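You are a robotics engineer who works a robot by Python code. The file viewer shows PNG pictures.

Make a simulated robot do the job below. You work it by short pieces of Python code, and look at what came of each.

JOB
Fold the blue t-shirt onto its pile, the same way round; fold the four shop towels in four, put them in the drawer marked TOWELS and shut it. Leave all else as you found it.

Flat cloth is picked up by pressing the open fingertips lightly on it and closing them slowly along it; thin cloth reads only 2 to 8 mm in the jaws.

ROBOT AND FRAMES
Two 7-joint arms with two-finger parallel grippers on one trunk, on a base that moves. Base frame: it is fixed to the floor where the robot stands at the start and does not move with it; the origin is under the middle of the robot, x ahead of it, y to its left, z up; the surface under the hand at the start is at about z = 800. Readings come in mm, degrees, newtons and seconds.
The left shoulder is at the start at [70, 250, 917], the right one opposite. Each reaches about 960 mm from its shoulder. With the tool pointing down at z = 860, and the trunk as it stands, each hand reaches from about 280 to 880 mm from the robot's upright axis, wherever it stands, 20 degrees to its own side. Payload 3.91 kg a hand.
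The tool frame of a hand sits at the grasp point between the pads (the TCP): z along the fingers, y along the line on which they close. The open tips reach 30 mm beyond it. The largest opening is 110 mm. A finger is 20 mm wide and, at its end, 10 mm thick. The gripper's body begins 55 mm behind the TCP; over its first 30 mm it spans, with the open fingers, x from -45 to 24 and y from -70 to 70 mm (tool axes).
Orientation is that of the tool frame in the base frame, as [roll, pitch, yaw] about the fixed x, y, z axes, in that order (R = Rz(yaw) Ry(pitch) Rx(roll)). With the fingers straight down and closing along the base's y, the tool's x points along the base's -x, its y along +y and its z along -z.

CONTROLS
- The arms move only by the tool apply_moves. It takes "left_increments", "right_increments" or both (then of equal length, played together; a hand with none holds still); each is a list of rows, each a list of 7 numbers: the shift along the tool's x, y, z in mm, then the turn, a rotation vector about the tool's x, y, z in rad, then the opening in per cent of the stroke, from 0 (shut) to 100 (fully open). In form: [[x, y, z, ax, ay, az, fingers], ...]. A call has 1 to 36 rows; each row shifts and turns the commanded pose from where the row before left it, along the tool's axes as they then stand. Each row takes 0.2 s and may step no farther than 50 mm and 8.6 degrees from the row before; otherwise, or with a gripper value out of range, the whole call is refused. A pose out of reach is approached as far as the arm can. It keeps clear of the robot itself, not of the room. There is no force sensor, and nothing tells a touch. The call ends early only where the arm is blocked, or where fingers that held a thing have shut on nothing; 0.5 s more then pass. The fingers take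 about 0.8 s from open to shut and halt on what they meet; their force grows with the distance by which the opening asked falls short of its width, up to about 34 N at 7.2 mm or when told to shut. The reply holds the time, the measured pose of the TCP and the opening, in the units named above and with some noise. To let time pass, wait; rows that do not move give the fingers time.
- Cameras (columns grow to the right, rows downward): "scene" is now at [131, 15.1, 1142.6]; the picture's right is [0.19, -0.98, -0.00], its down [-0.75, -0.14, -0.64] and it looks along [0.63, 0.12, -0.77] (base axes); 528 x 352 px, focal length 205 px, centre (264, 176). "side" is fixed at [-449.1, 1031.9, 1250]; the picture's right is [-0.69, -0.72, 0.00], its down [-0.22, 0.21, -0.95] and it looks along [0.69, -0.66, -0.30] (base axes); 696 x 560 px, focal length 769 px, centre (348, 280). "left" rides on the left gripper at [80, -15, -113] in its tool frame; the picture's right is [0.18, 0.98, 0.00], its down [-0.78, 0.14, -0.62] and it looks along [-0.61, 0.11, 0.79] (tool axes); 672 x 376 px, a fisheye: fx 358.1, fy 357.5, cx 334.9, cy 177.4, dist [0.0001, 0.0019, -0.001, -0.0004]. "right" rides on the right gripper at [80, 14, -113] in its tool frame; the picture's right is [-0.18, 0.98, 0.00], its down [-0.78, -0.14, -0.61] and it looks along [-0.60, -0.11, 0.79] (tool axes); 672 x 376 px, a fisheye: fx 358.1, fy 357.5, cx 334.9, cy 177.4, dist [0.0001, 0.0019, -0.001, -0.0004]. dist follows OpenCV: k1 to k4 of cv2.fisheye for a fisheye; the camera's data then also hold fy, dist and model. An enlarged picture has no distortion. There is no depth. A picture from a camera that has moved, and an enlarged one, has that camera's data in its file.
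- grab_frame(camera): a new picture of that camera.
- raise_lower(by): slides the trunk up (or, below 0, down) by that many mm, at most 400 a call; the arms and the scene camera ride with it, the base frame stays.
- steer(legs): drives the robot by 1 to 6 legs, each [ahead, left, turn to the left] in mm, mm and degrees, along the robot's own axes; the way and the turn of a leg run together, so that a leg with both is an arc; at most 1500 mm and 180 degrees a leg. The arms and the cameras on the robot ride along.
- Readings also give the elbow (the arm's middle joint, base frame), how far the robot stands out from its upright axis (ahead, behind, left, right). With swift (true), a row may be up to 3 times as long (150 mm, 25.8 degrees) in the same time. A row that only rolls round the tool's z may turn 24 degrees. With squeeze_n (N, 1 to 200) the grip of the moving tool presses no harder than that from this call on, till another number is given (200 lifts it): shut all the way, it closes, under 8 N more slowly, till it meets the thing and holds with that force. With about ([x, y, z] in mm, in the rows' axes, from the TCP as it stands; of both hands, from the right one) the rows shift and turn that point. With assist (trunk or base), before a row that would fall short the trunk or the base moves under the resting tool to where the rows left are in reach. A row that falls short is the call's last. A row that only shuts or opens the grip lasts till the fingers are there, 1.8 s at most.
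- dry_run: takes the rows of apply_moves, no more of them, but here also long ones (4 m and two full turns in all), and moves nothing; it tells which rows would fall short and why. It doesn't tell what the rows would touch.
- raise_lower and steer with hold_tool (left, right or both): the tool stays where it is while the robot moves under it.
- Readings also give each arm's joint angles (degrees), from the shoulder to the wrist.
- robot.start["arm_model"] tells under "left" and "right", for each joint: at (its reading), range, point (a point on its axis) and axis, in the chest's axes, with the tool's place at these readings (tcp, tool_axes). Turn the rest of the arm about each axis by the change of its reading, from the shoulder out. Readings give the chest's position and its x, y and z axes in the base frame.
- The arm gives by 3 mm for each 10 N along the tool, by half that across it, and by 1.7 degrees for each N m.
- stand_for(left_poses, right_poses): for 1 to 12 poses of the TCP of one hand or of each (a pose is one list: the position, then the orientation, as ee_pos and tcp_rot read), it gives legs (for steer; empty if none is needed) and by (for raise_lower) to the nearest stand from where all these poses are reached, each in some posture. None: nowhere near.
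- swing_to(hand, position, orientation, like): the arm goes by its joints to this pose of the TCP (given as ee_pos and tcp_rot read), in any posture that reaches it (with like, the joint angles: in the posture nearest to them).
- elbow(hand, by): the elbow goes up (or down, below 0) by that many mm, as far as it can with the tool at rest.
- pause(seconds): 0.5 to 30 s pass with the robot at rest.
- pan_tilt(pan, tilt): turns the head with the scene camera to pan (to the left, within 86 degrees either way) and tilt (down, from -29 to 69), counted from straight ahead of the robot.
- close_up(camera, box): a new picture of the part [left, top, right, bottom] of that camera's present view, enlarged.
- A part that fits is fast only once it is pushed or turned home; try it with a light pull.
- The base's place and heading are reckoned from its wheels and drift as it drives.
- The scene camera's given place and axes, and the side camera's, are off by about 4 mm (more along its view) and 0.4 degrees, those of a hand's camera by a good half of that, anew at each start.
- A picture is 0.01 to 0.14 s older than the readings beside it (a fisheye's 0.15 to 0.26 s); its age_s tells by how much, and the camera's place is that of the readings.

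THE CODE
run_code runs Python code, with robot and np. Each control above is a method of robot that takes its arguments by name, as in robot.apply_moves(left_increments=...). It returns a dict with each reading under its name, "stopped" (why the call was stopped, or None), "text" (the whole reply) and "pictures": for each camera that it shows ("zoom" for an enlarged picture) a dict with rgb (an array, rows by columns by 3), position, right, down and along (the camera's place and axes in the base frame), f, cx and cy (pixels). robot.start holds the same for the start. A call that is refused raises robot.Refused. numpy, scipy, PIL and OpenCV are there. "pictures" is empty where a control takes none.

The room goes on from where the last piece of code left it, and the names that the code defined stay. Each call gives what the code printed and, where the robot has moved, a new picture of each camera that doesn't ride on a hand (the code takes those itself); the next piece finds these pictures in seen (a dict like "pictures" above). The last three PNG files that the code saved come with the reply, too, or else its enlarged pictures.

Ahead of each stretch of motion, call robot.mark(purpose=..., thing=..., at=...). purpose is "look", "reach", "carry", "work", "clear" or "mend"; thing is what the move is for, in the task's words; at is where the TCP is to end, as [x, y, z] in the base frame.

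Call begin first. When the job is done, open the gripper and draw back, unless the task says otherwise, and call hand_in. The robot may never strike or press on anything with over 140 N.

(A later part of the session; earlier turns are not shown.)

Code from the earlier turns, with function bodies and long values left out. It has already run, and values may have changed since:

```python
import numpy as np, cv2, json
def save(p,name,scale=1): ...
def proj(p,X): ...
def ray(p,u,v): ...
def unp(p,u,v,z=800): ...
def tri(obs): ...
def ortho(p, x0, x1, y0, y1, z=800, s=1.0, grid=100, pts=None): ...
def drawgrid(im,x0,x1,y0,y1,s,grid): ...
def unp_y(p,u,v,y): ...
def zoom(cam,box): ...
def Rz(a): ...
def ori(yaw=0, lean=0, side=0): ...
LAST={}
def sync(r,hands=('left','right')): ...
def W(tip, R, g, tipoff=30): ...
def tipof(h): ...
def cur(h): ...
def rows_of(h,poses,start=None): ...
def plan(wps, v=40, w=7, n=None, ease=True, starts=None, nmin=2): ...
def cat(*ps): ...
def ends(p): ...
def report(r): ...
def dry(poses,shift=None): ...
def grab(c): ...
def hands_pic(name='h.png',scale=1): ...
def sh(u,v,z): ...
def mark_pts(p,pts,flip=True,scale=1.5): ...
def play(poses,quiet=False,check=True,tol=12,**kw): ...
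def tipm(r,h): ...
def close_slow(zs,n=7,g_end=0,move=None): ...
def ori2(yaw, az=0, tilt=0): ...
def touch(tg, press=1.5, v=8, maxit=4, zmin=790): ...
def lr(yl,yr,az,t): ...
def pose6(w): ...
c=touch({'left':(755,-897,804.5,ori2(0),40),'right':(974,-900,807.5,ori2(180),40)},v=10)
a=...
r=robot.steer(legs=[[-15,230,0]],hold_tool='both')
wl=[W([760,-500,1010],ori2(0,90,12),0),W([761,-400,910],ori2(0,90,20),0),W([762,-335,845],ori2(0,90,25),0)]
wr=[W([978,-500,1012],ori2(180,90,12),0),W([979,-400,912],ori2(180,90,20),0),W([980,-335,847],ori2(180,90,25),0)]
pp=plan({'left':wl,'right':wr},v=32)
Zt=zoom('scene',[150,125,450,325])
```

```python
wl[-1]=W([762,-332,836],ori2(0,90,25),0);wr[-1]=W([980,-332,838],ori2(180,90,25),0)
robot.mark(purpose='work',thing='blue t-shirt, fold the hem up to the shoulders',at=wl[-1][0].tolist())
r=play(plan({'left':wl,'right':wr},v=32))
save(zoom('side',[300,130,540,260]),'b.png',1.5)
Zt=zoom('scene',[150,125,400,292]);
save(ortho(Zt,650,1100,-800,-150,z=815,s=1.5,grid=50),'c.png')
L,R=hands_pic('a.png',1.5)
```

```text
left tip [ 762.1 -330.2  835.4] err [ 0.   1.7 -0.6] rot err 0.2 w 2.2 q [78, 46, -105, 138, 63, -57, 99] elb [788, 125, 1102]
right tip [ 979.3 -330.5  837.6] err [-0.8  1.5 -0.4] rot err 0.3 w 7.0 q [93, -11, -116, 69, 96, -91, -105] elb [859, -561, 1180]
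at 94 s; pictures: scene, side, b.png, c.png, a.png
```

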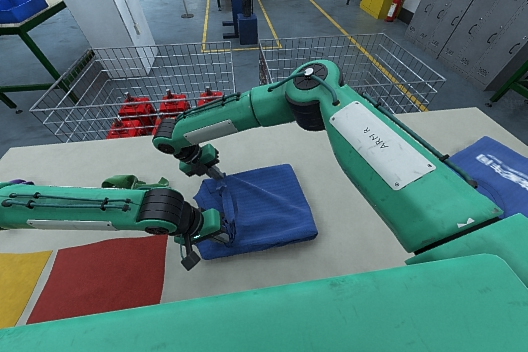

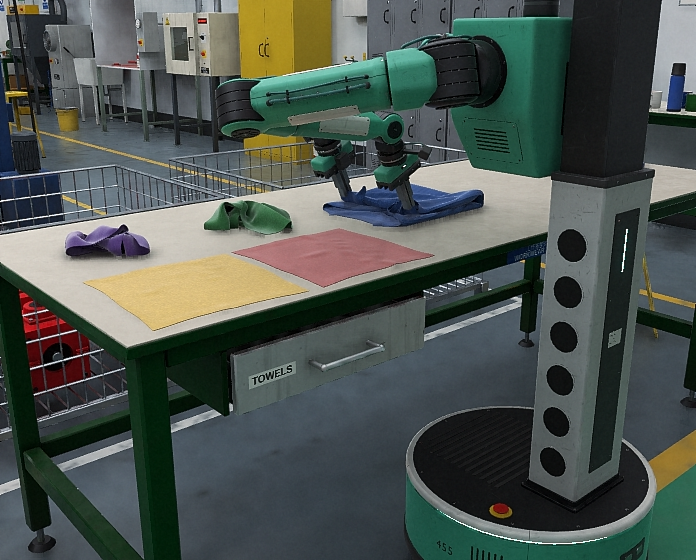

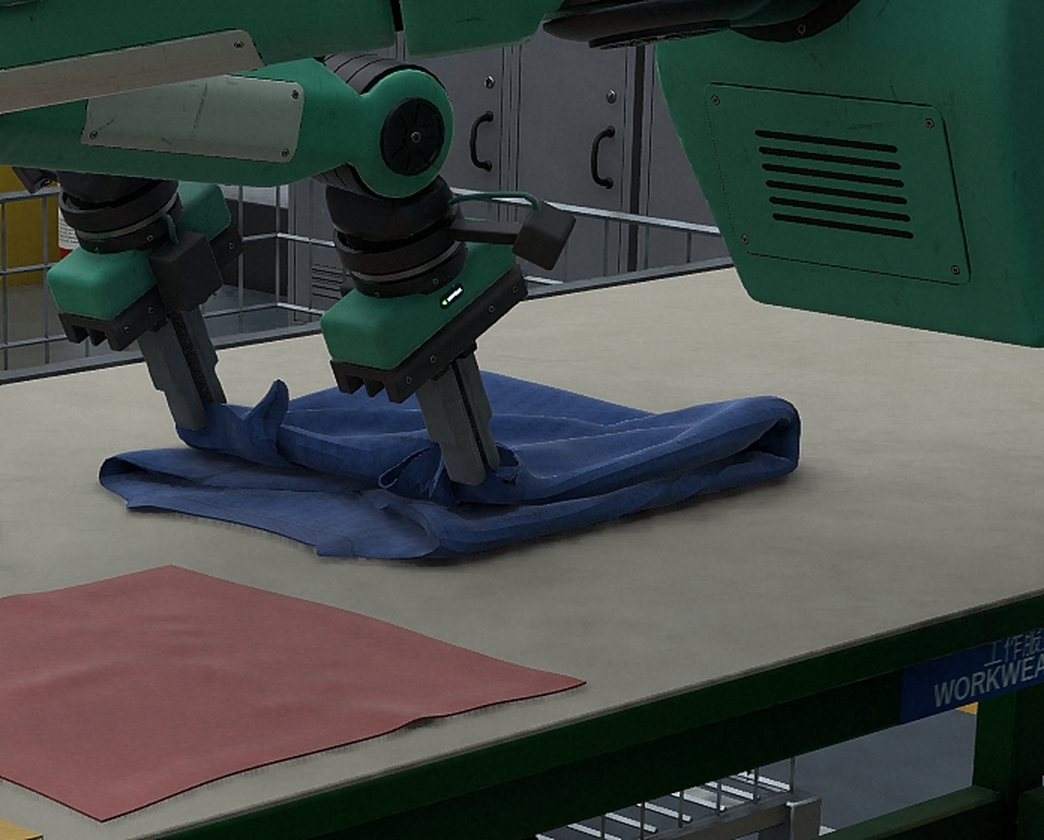

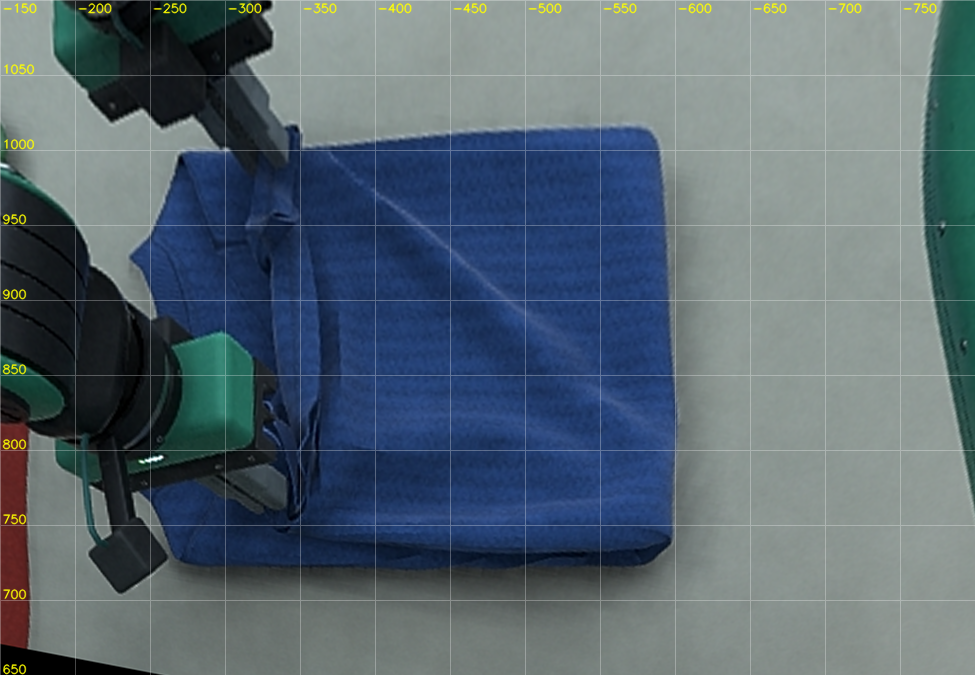

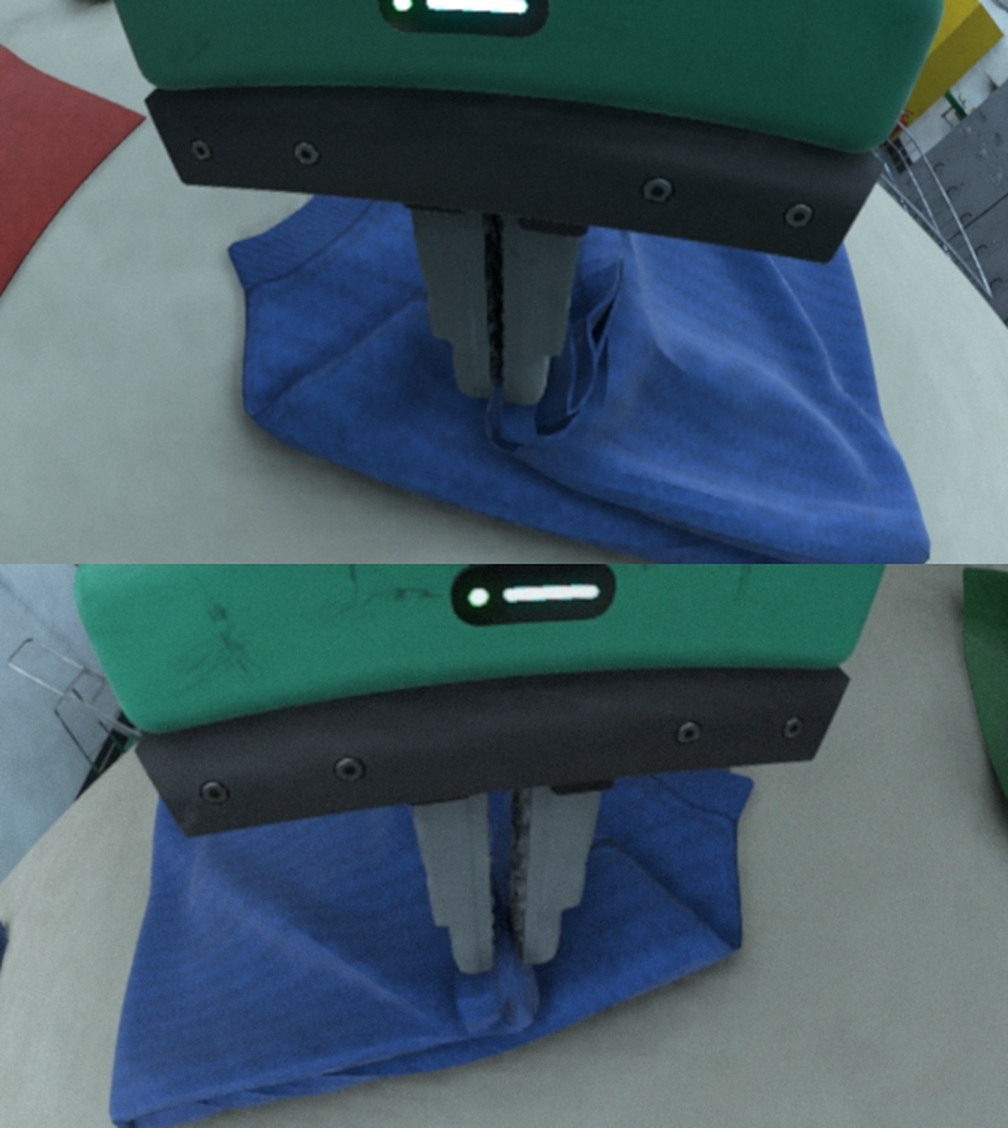

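```python
robot.mark(purpose='clear',thing='blue t-shirt, hem',at=[757,-240,890])
a=plan({'left':[W([755,-313,830],ori2(0,90,18),0)],'right':[W([976,-318,833],ori2(180,90,18),0)]},n=2,ease=False)
b=plan({'left':[W([755,-306,826],ori2(0,90,5),28)],'right':[W([976,-311,829],ori2(180,90,5),30)]},n=3,ease=False,starts=ends(a))
c=plan({'left':[W([755,-250,824],ori2(0,90,0),28),W([755,-243,865],ori2(0),34)],'right':[W([976,-253,827],ori2(180,90,0),30),W([974,-246,868],ori2(180),34)]},v=13,starts=ends(b))
r=play(cat(a,b,c))
save(zoom('side',[300,130,540,260]),'b.png',1.5)
Zt=zoom('scene',[150,125,400,292]);
save(ortho(Zt,650,1100,-800,-150,z=818,s=1.5,grid=50),'c.png')
L,R=hands_pic('a.png',1.5)
```

```text
left tip [ 755.4 -242.2  865.3] err [0.5 0.9 0.3] rot err 0.3 w 34.0 q [90, 45, -107, 142, 76, -79, 101] elb [802, 117, 1161]
right tip [ 973.8 -244.   867.8] err [-0.3  2.1 -0.2] rot err 0.2 w 33.2 q [92, -7, -105, 74, 96, -76, -104] elb [864, -590, 1177]
at 98 s; pictures: scene, side, b.png, c.png, a.png
```

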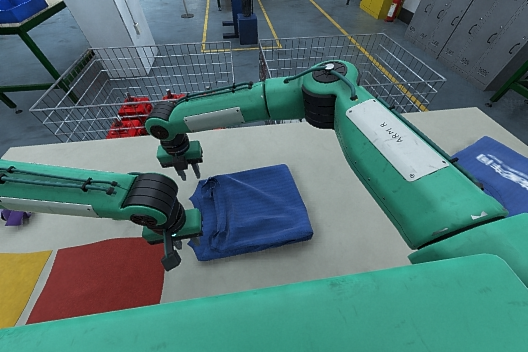

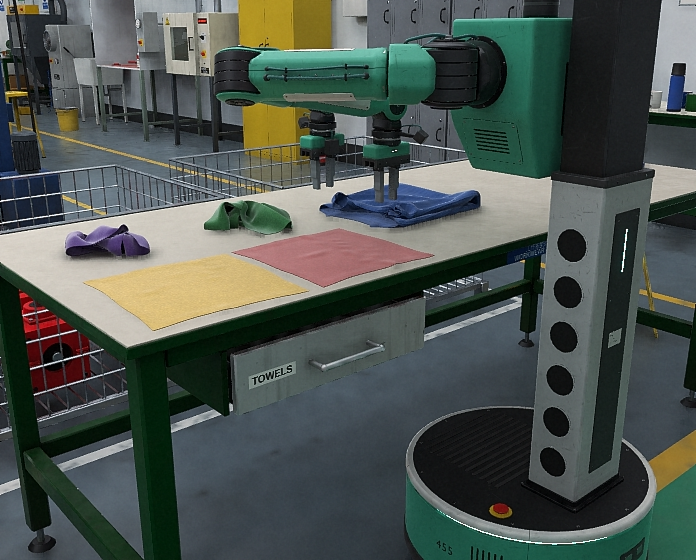

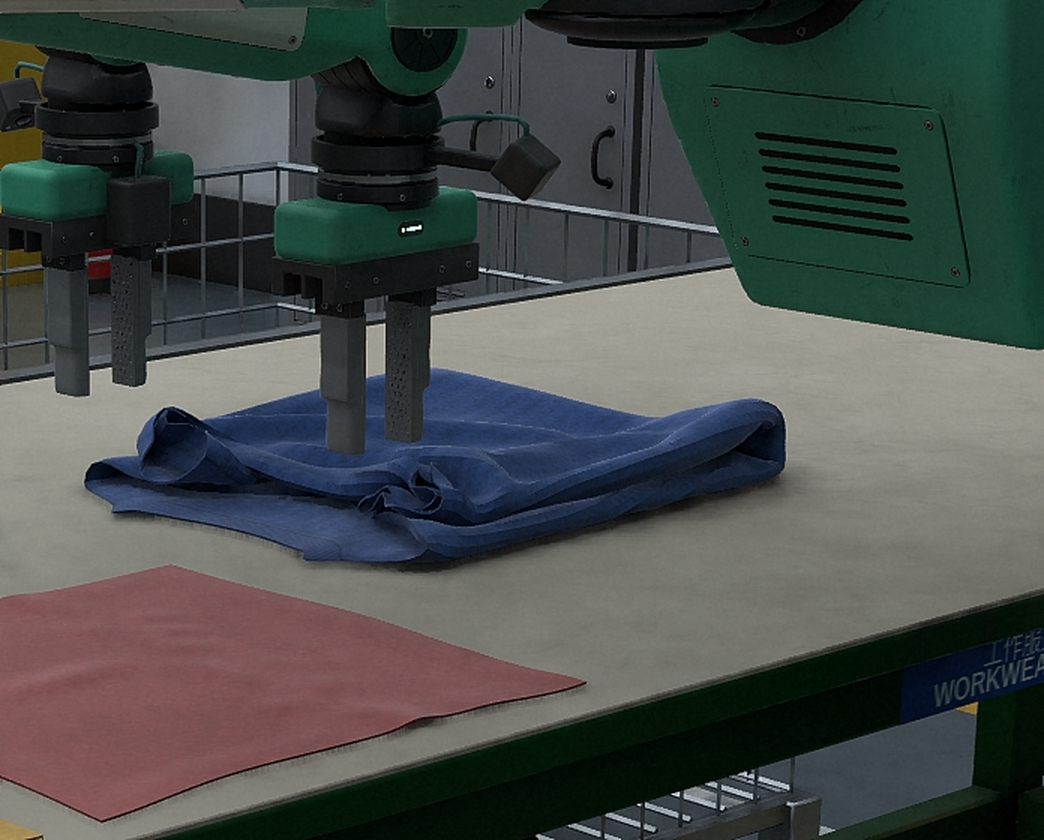

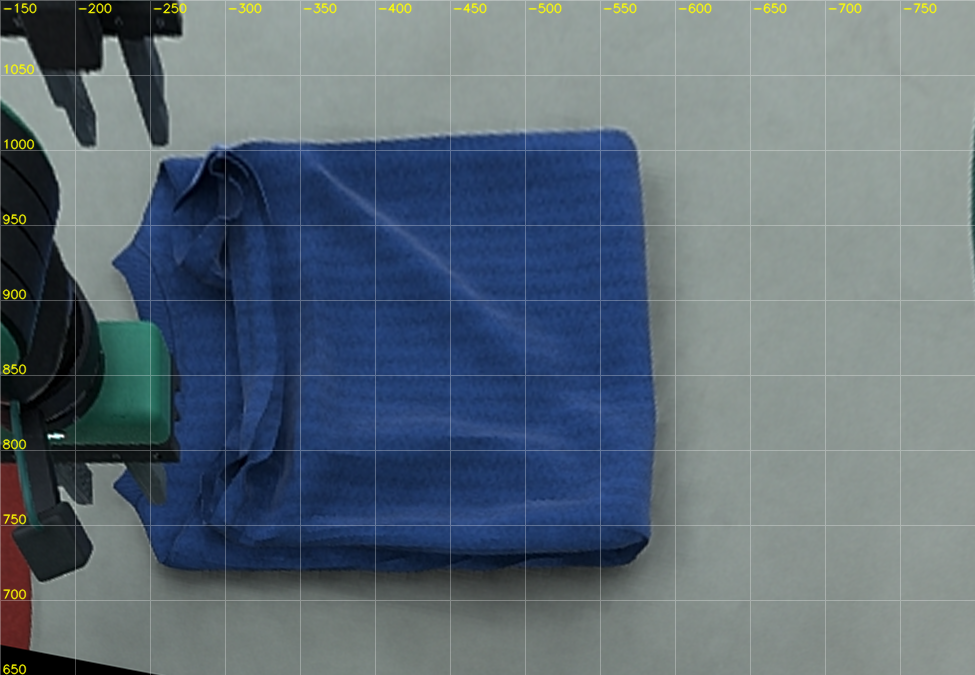

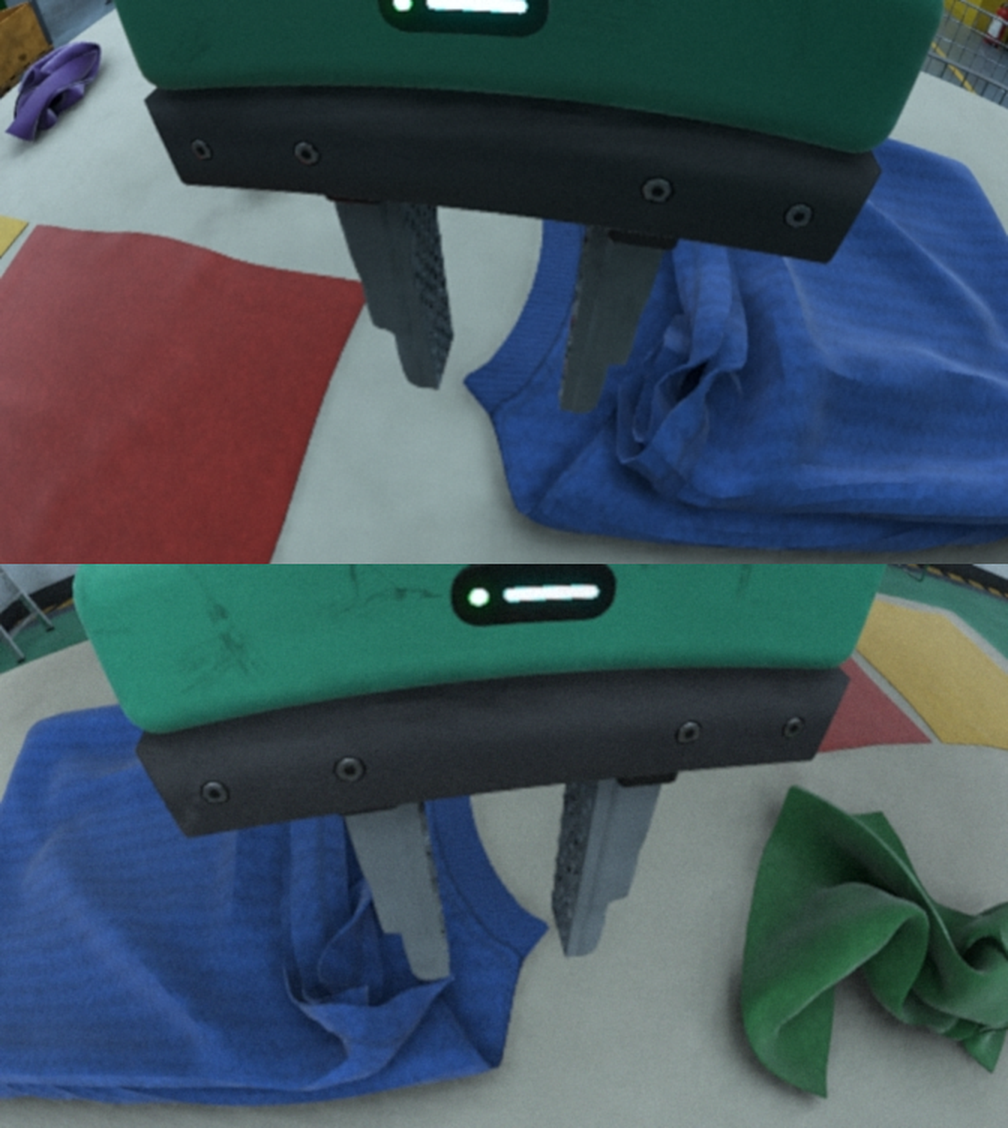

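```python
z1=zoom('scene',[165,165,297,260]);save(z1,'a.png',2)
s1=zoom('side',[312,170,428,240]);save(s1,'b.png',1.5)
save(np.hstack([ortho(L,700,1020,-420,-200,z=822,s=2.5,grid=20),ortho(R,700,1020,-420,-200,z=825,s=2.5,grid=20)]),'c.png')
```

```text
at 98 s; pictures: a.png, b.png, c.png
```

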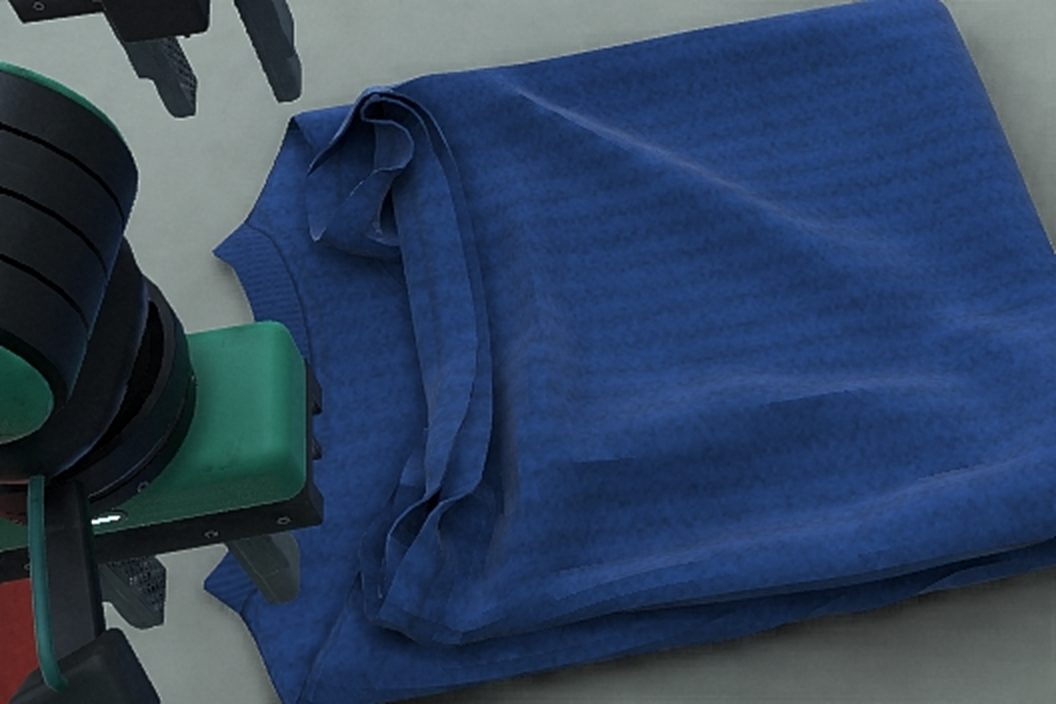

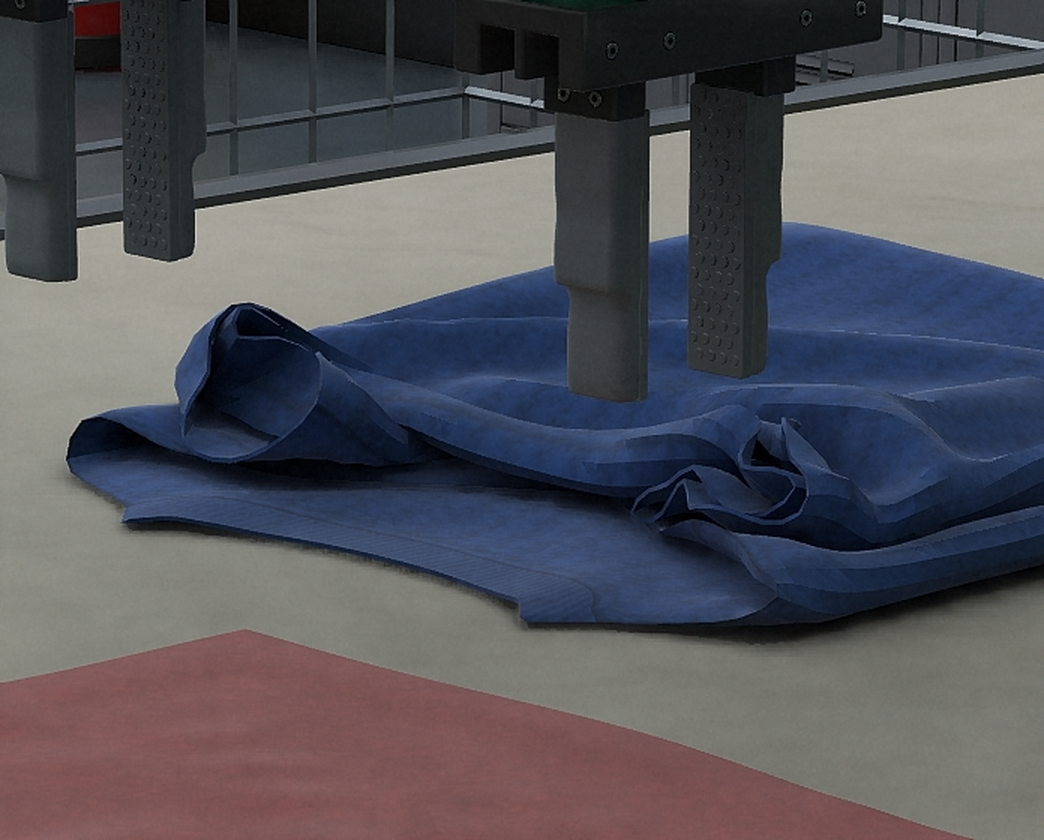

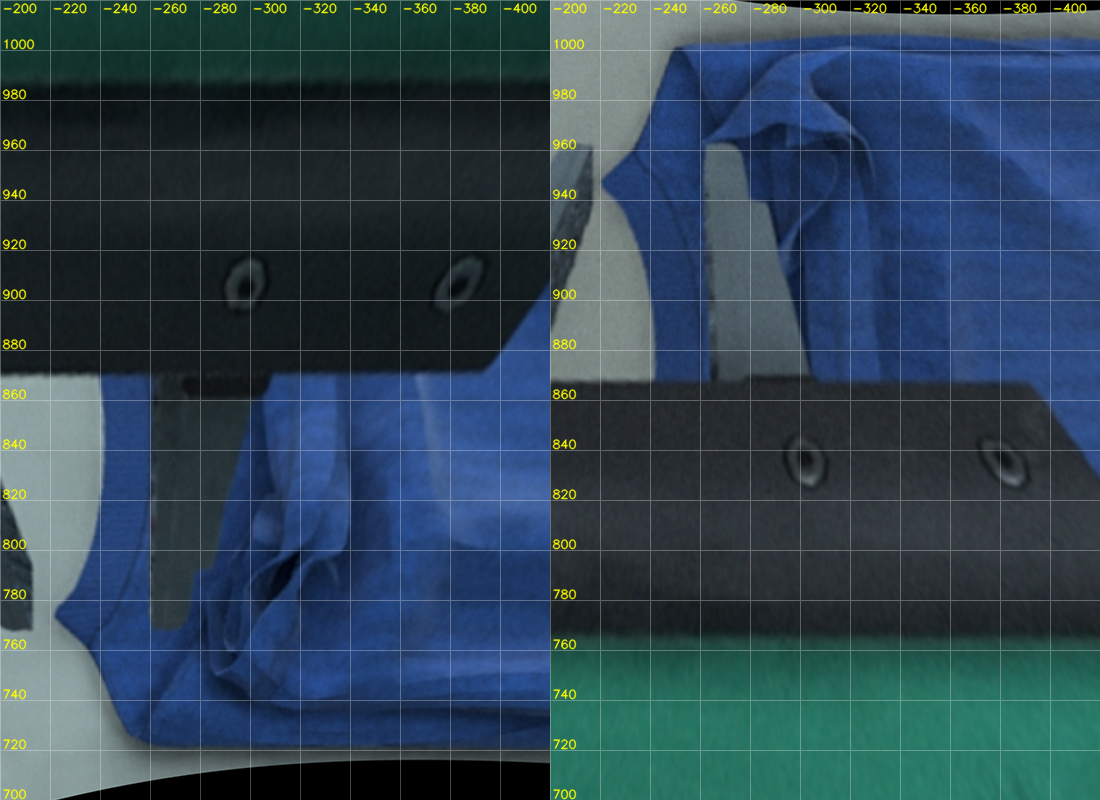

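```python
def finger_pose(face,R,g,sgn):
    # pose that puts the inner face's tip of the finger on tool side sgn (along tool y) at 'face'
    tip=np.array(face,float)-R.apply([0,sgn*g/2,0]);return W(tip,R,g)
def side_of(R,d): return 1 if R.apply([0,1,0])@np.array(d,float)>0 else -1
Rr=ori2(180,-90,8);sR=side_of(Rr,[0,1,0])
robot.mark(purpose='reach',thing='blue t-shirt, fold edge and hem',at=finger_pose([967,-524,813],Rr,58,sR)[0].tolist())
a=plan({'left':[W([790,-280,880],ori2(-35),55),W([850,-345,868],ori2(-85),76),W([860,-356,850],ori2(-90),76)],
        'right':[W([970,-400,885],ori2(180,-90,3),50),finger_pose([967,-520,870],Rr,58,sR),finger_pose([967,-524,850],Rr,58,sR)]},v=38)
r=play(a)
L,R=hands_pic('a.png',1.5)
save(np.hstack([ortho(L,740,1040,-440,-220,z=820,s=2.5,grid=20),ortho(R,740,1040,-660,-440,z=822,s=2.5,grid=20)]),'c.png')
```

```text
left tip [ 860.  -354.3  850.1] err [0.1 1.8 0.1] rot err 0.1 w 75.1 q [92, 26, -107, 118, 84, -75, 5] elb [867, 3, 1172]
right tip [ 967.5 -551.3  846.2] err [0.4 1.4 0.2] rot err 0.3 w 56.4 q [93, 38, -109, 104, 92, -66, -120] elb [780, -884, 1177]
at 102 s; pictures: scene, side, a.png, c.png
```

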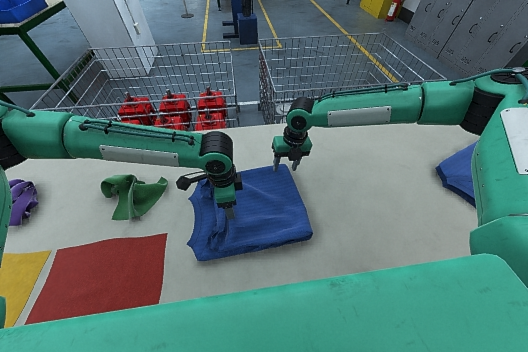

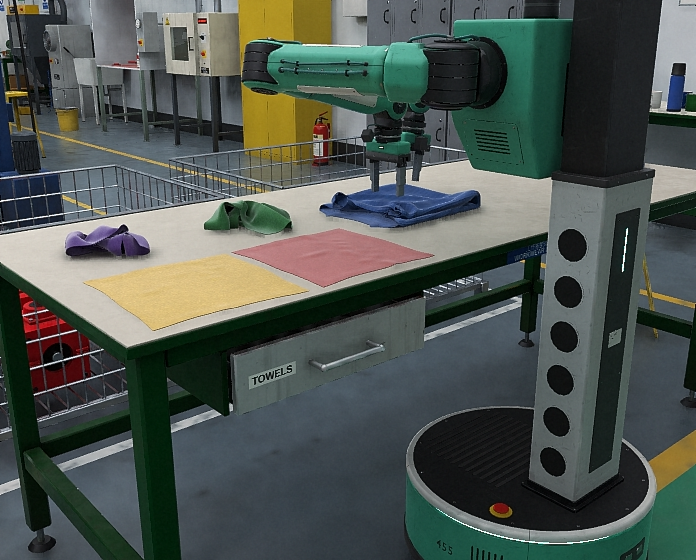

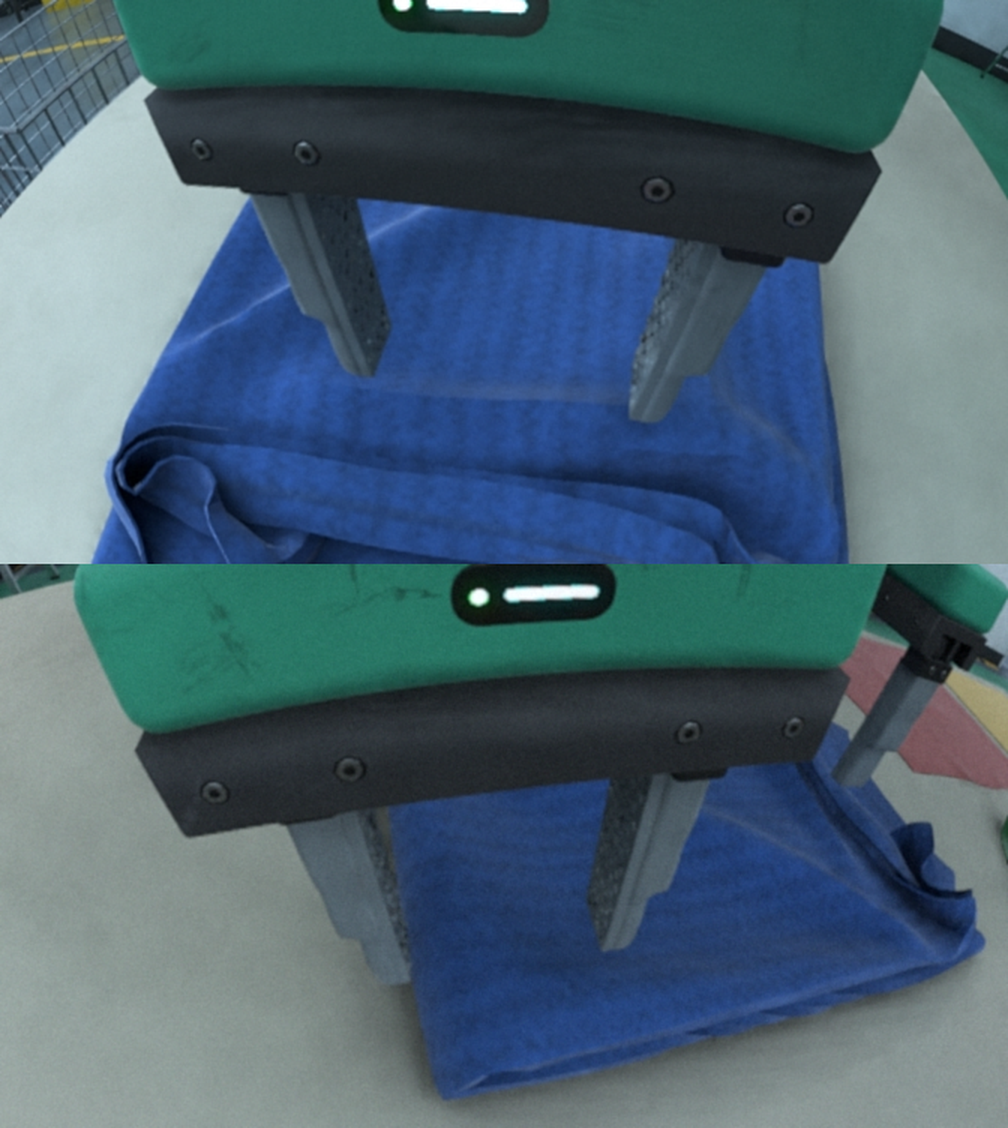

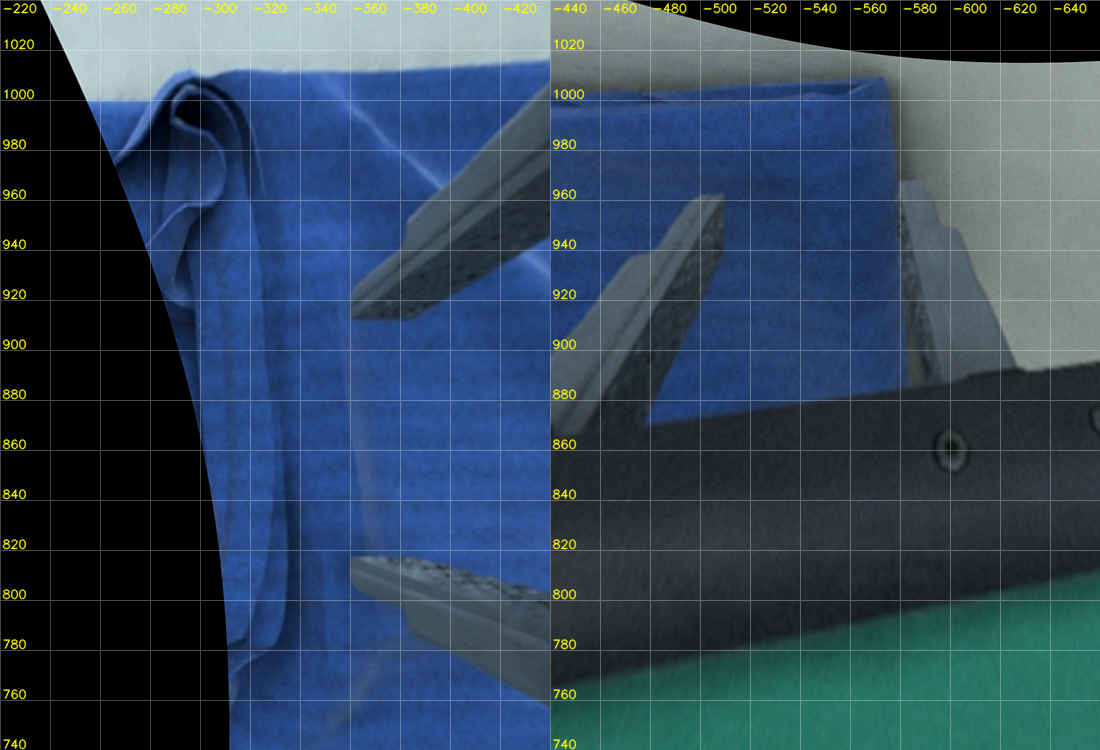

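```python
robot.mark(purpose='work',thing='blue t-shirt, stroke the hem flat',at=[862,-240,845])
a=plan({'left':[W([862,-347,815],ori2(-90),90)],'right':[finger_pose([969,-530,812],Rr,62,sR)]},v=10)
r=play(a)
a=plan({'left':[W([862,-325,813],ori2(-90),90),W([862,-258,812],ori2(-90),90),W([860,-245,850],ori2(-90),90)]},v=13)
r=play(a)
save(zoom('side',[300,130,540,260]),'b.png',1.5)
Zt=zoom('scene',[150,125,400,292]);
save(ortho(Zt,650,1100,-800,-150,z=818,s=1.5,grid=50),'c.png')
L,R=hands_pic('a.png',1.5)
```

```text
left tip [ 862.1 -345.4  814.7] err [ 0.   1.6 -0.3] rot err 0.2 w 89.1 q [89, 26, -110, 116, 79, -72, 5] elb [866, 6, 1154]
right tip [ 969.5 -558.8  809.2] err [0.5 1.8 1.5] rot err 0.3 w 62.4 q [90, 38, -110, 101, 90, -63, -121] elb [780, -884, 1158]
left tip [ 859.7 -243.4  850.2] err [-0.4  1.7  0.2] rot err 0.2 w 89.1 q [95, 43, -112, 125, 81, -72, -4] elb [809, 107, 1185]
right tip [ 969.6 -558.8  809.2] err [0.6 1.9 1.5] rot err 0.2 w 62.4 q [90, 38, -110, 101, 90, -63, -121] elb [780, -884, 1158]
at 106 s; pictures: scene, side, b.png, c.png, a.png
```

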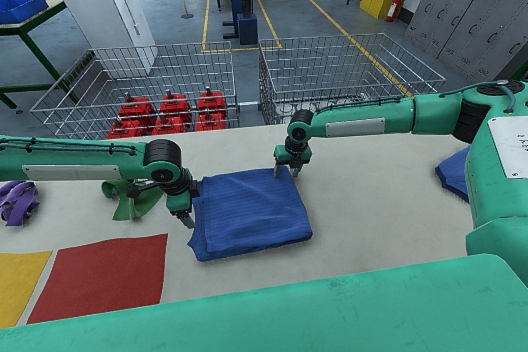

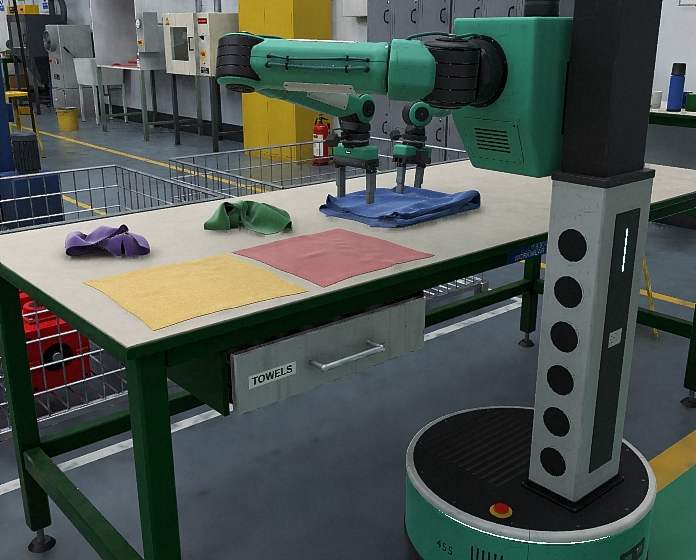

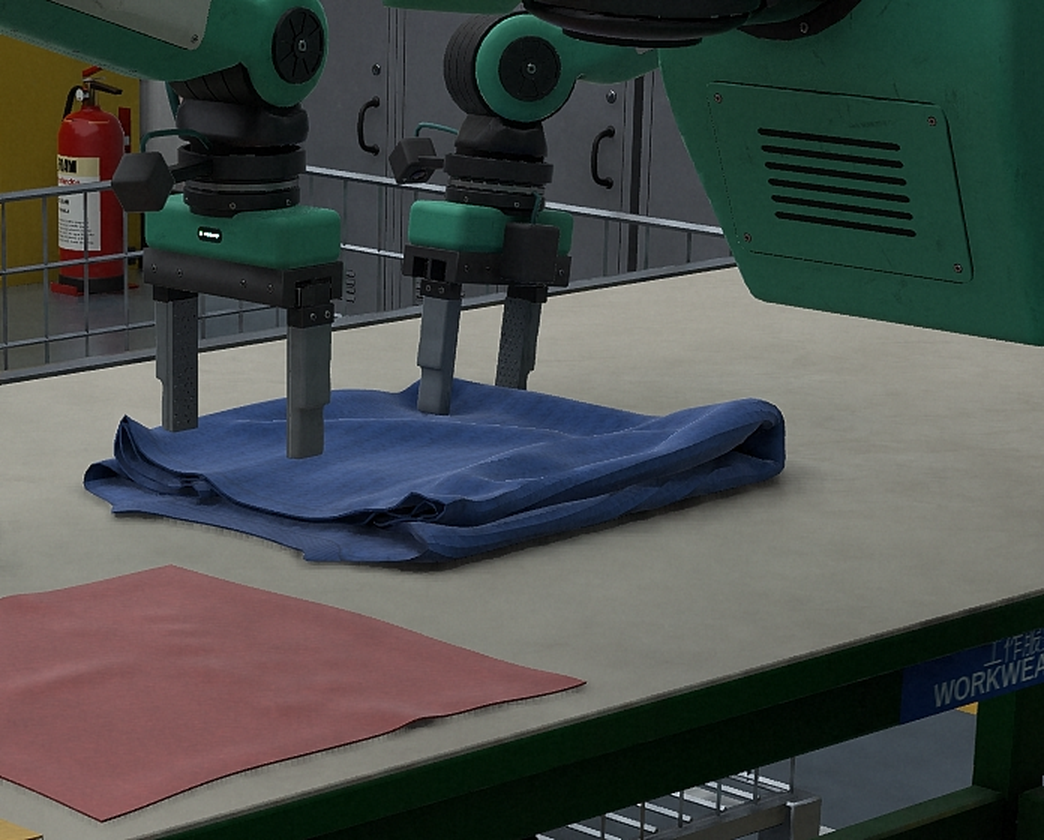

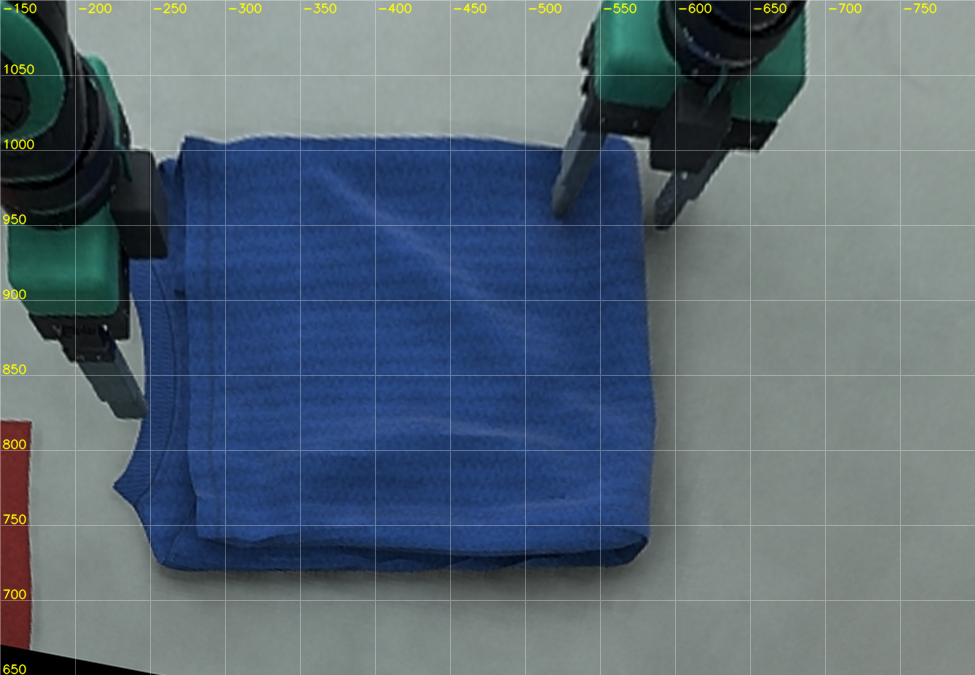

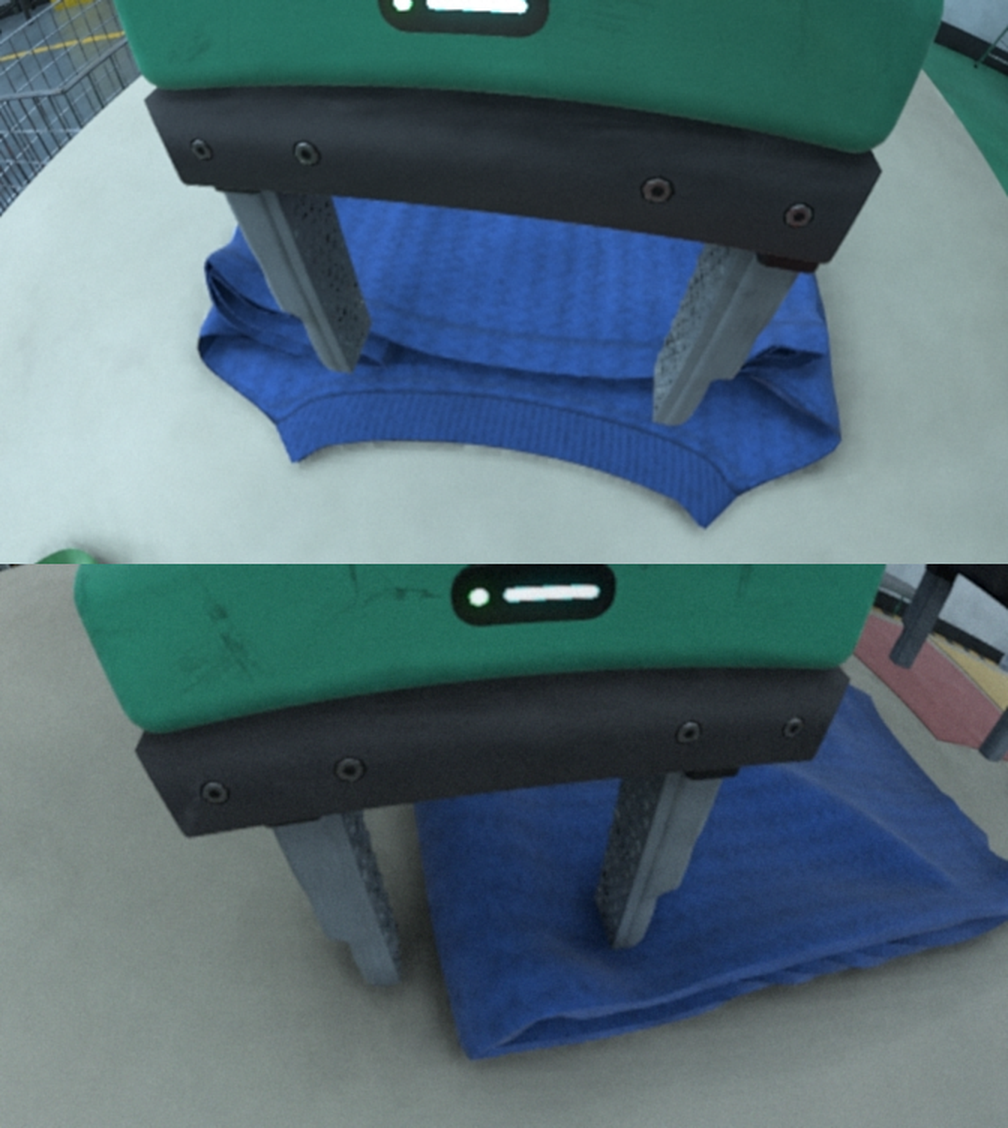

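```python
Rl=ori2(0,-90,8);sL=side_of(Rl,[0,1,0])
robot.mark(purpose='reach',thing='blue t-shirt, fold edge',at=finger_pose([768,-530,810],Rl,66,sL)[0].tolist())
a=plan({'left':[W([820,-330,880],ori2(-55),80),finger_pose([772,-500,875],ori2(-5,-90,7),68,sL),finger_pose([768,-530,852],Rl,66,sL)]},v=40,w=8)
r=play(a)
L=grab('left');save(ortho(L,680,880,-660,-440,z=828,s=3,grid=20),'a.png')
def as_if(poses,stand,dz=0):
    # poses as they would lie relative to the robot now, if it stood at stand=(x,y,heading) with the trunk dz higher
    x,y,hd=LAST['robot x, y, heading'];dR=Rz(hd-stand[2])
    return {h:[(dR.apply(p-np.array([stand[0],stand[1],dz]))+np.array([x,y,0]),dR*R,g) for p,R,g in poses[h]] for h in poses}
def bundle(c,ang,lean,g=0,half=100):
    # c: middle between the fingertips; ang: direction from right hand to left hand; wrists lean toward ang-90
    e=np.array([np.cos(np.radians(ang)),np.sin(np.radians(ang)),0])
    return W(np.array(c)+e*half,ori2(ang-180,ang-90,lean),g),W(np.array(c)-e*half,ori2(ang,ang-90,lean),g)
def seq(lst): return {'left':[b[0] for b in lst],'right':[b[1] for b in lst]}
dT=np.array([.326,-.945,0]);C0=np.array([750,-1105,0.])
def lay(s,z,lean): return bundle(C0+dT*s+[0,0,z],19,lean)
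for st,dz in [((330,-1330,-3),150),((330,-1330,-20),150),((330,-1250,-30),150),((360,-1400,-10),200),((330,-1280,-20),200)]:
    hd=st[2];fw=np.array([np.cos(np.radians(hd)),np.sin(np.radians(hd)),0])
    mid=bundle(np.array([st[0],st[1],1240])+fw*480,hd+90,0)
    pp=as_if(seq([mid,bundle(C0+[0,0,1240],55,0),lay(-20,1200,0),lay(100,1070,15),lay(220,950,35),lay(325,860,58),lay(400,880,55)]),st,dz)
    pre=seq([bundle([868,-540,1000],180,0),bundle([868,-470,1080],135,0)])
    print(st,dz);dry(cat(pre,pp))
```

```text
left tip [ 767.9 -562.2  847.7] err [-0.1  0.5  0.3] rot err 0.1 w 66.7 q [90, -11, -104, 97, 90, -83, 111] elb [876, -250, 1159]
right tip [ 970.2 -559.9  809.1] err [1.1 0.8 1.4] rot err 0.4 w 62.4 q [90, 38, -111, 101, 90, -62, -121] elb [781, -883, 1160]
(330, -1330, -3) 150
left hand would fall short: row 8, 9 (row 8: joint 2 at its end (1 is at the shoulder); short by 54.0 mm and 9.0 degrees; no clear posture reaches the last pose from here; it does with the base 0.0 mm ahead and -200.0 to the left and the trunk moved by -300.0; with assist the robot looks for a place from which the rows are in reach)
(330, -1330, -20) 150
left hand would fall short: row 9 (row 9: joint 4, 6 at its end (1 is at the shoulder); short by 61.0 mm and 3.0 degrees; no clear posture reaches the last pose from here; it does with the base 100.0 mm ahead and 0.0 to the left and the trunk moved by -150.0; it does with the tool turned by [-10.0, -22.0, -17.0] degrees about the base axes; with assist the robot looks for a place from which the rows are in reach)
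right hand would fall short: row 5, 6 (row 5: the arm would meet the robot's body; short by 81.0 mm and 33.0 degrees; another posture of the arm reaches the last pose; with assist the robot looks for a place from which the rows are in reach)
(330, -1250, -30) 150
left hand would fall short: row 9 (row 9: joint 3, 4, 6 at its end (1 is at the shoulder); short by 70.0 mm and 2.0 degrees; no clear posture reaches the last pose from here; it does with the base 100.0 mm ahead and 0.0 to the left and the trunk moved by -150.0; with assist the robot looks for a place from which the rows are in reach)
right hand would fall short: row 5 (row 5: the arm would meet the robot's body; short by 51.0 mm and 20.0 degrees; another posture of the arm reaches the last pose; with assist the robot looks for a place from which the rows are in reach)
(360, -1400, -10) 200
left hand would fall short: row 9 (row 9: joint 3 at its end (1 is at the shoulder); short by 68.0 mm and 3.0 degrees; the last pose is in reach with the trunk moved by -100.0 mm; with assist the robot looks for a place from which the rows are in reach)
right hand would fall short: row 5, 6 (row 5: the arm would meet the robot's body; short by 90.0 mm and 36.0 degrees; another posture of the arm reaches the last pose; with assist the robot looks for a place from which the rows are in reach)
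(330, -1280, -20) 200
left hand would fall short: row 8, 9 (row 8: the arm is stretched; short by 34.0 mm and 5.0 degrees; no clear posture reaches the last pose from here; it does with the base 71.0 mm ahead and -71.0 to the left and the trunk moved by -150.0; with assist the robot looks for a place from which the rows are in reach)
right hand would fall short: row 5 (row 5: joint 2 at its end (1 is at the shoulder); short by 9.0 mm and 4.0 degrees; another posture of the arm reaches the last pose; with assist the robot looks for a place from which the rows are in reach)
at 110 s; pictures: scene, side, a.png
```

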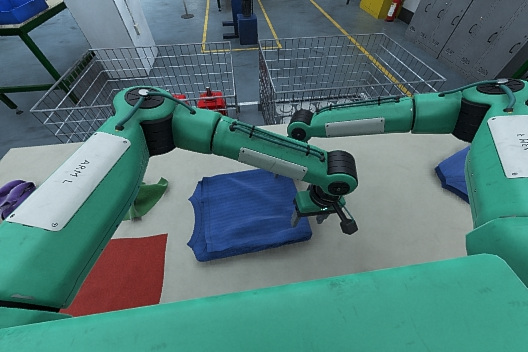

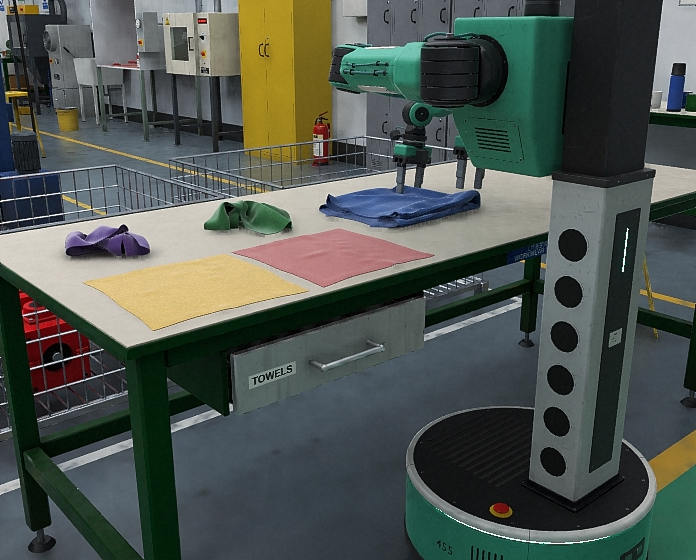

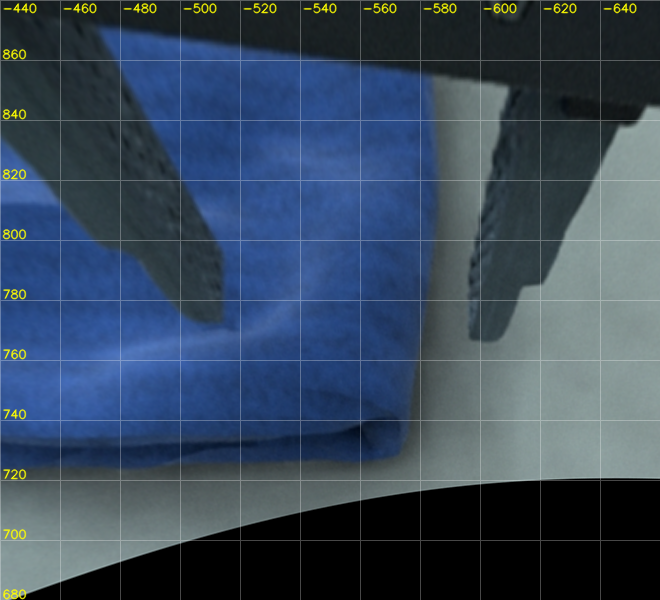

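```python
robot.mark(purpose='work',thing='blue t-shirt, grip it at the fold',at=[768,-545,838])
Rl=ori2(0,-90,7)
r=play(plan({'left':[finger_pose([768,-530,809],Rl,66,sL)]},v=10))
eL=tipm(r,'left')[2]-tipof('left')[2];print(eL)
zl=809 if eL>0.6 else 807
pl=[];pr=[]
for k,g in enumerate([56,48,40,32,24,17,11,6,0,0]):
    ge=max(g,12);t=min(np.degrees(np.arcsin(8/ge)),20)
    w=finger_pose([768,-530,zl+(.5 if k>5 else 0)],ori2(0,-90,t),ge,sL);pl.append((w[0],w[1],g))
    w=finger_pose([969,-530,812+(.5 if k>5 else 0)],ori2(180,-90,t),ge,sR);pr.append((w[0],w[1],g))
r=play({'left':pl,'right':pr})
L,R=hands_pic('a.png',1.5)
save(zoom('side',[340,130,540,240]),'b.png',1.5)
```

```text
left tip [ 768.  -561.5  805.3] err [0.1 1.1 0.3] rot err 0.3 w 66.7 q [86, -11, -108, 96, 86, -80, 110] elb [874, -250, 1132]
right tip [ 970.2 -559.9  809.2] err [1.1 0.8 1.5] rot err 0.4 w 62.4 q [90, 38, -111, 101, 90, -62, -121] elb [781, -883, 1160]
0.3584286220037711
left tip [ 767.9 -534.7  808. ] err [-0.1  0.9  2.6] rot err 0.1 w 11.1 q [86, -14, -110, 92, 93, -90, 109] elb [867, -274, 1138]
right tip [ 969.5 -534.9  811.8] err [0.4 0.6 1.3] rot err 0.3 w 10.5 q [85, 41, -106, 101, 95, -55, -127] elb [766, -899, 1136]
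at 114 s; pictures: scene, side, a.png, b.png
```

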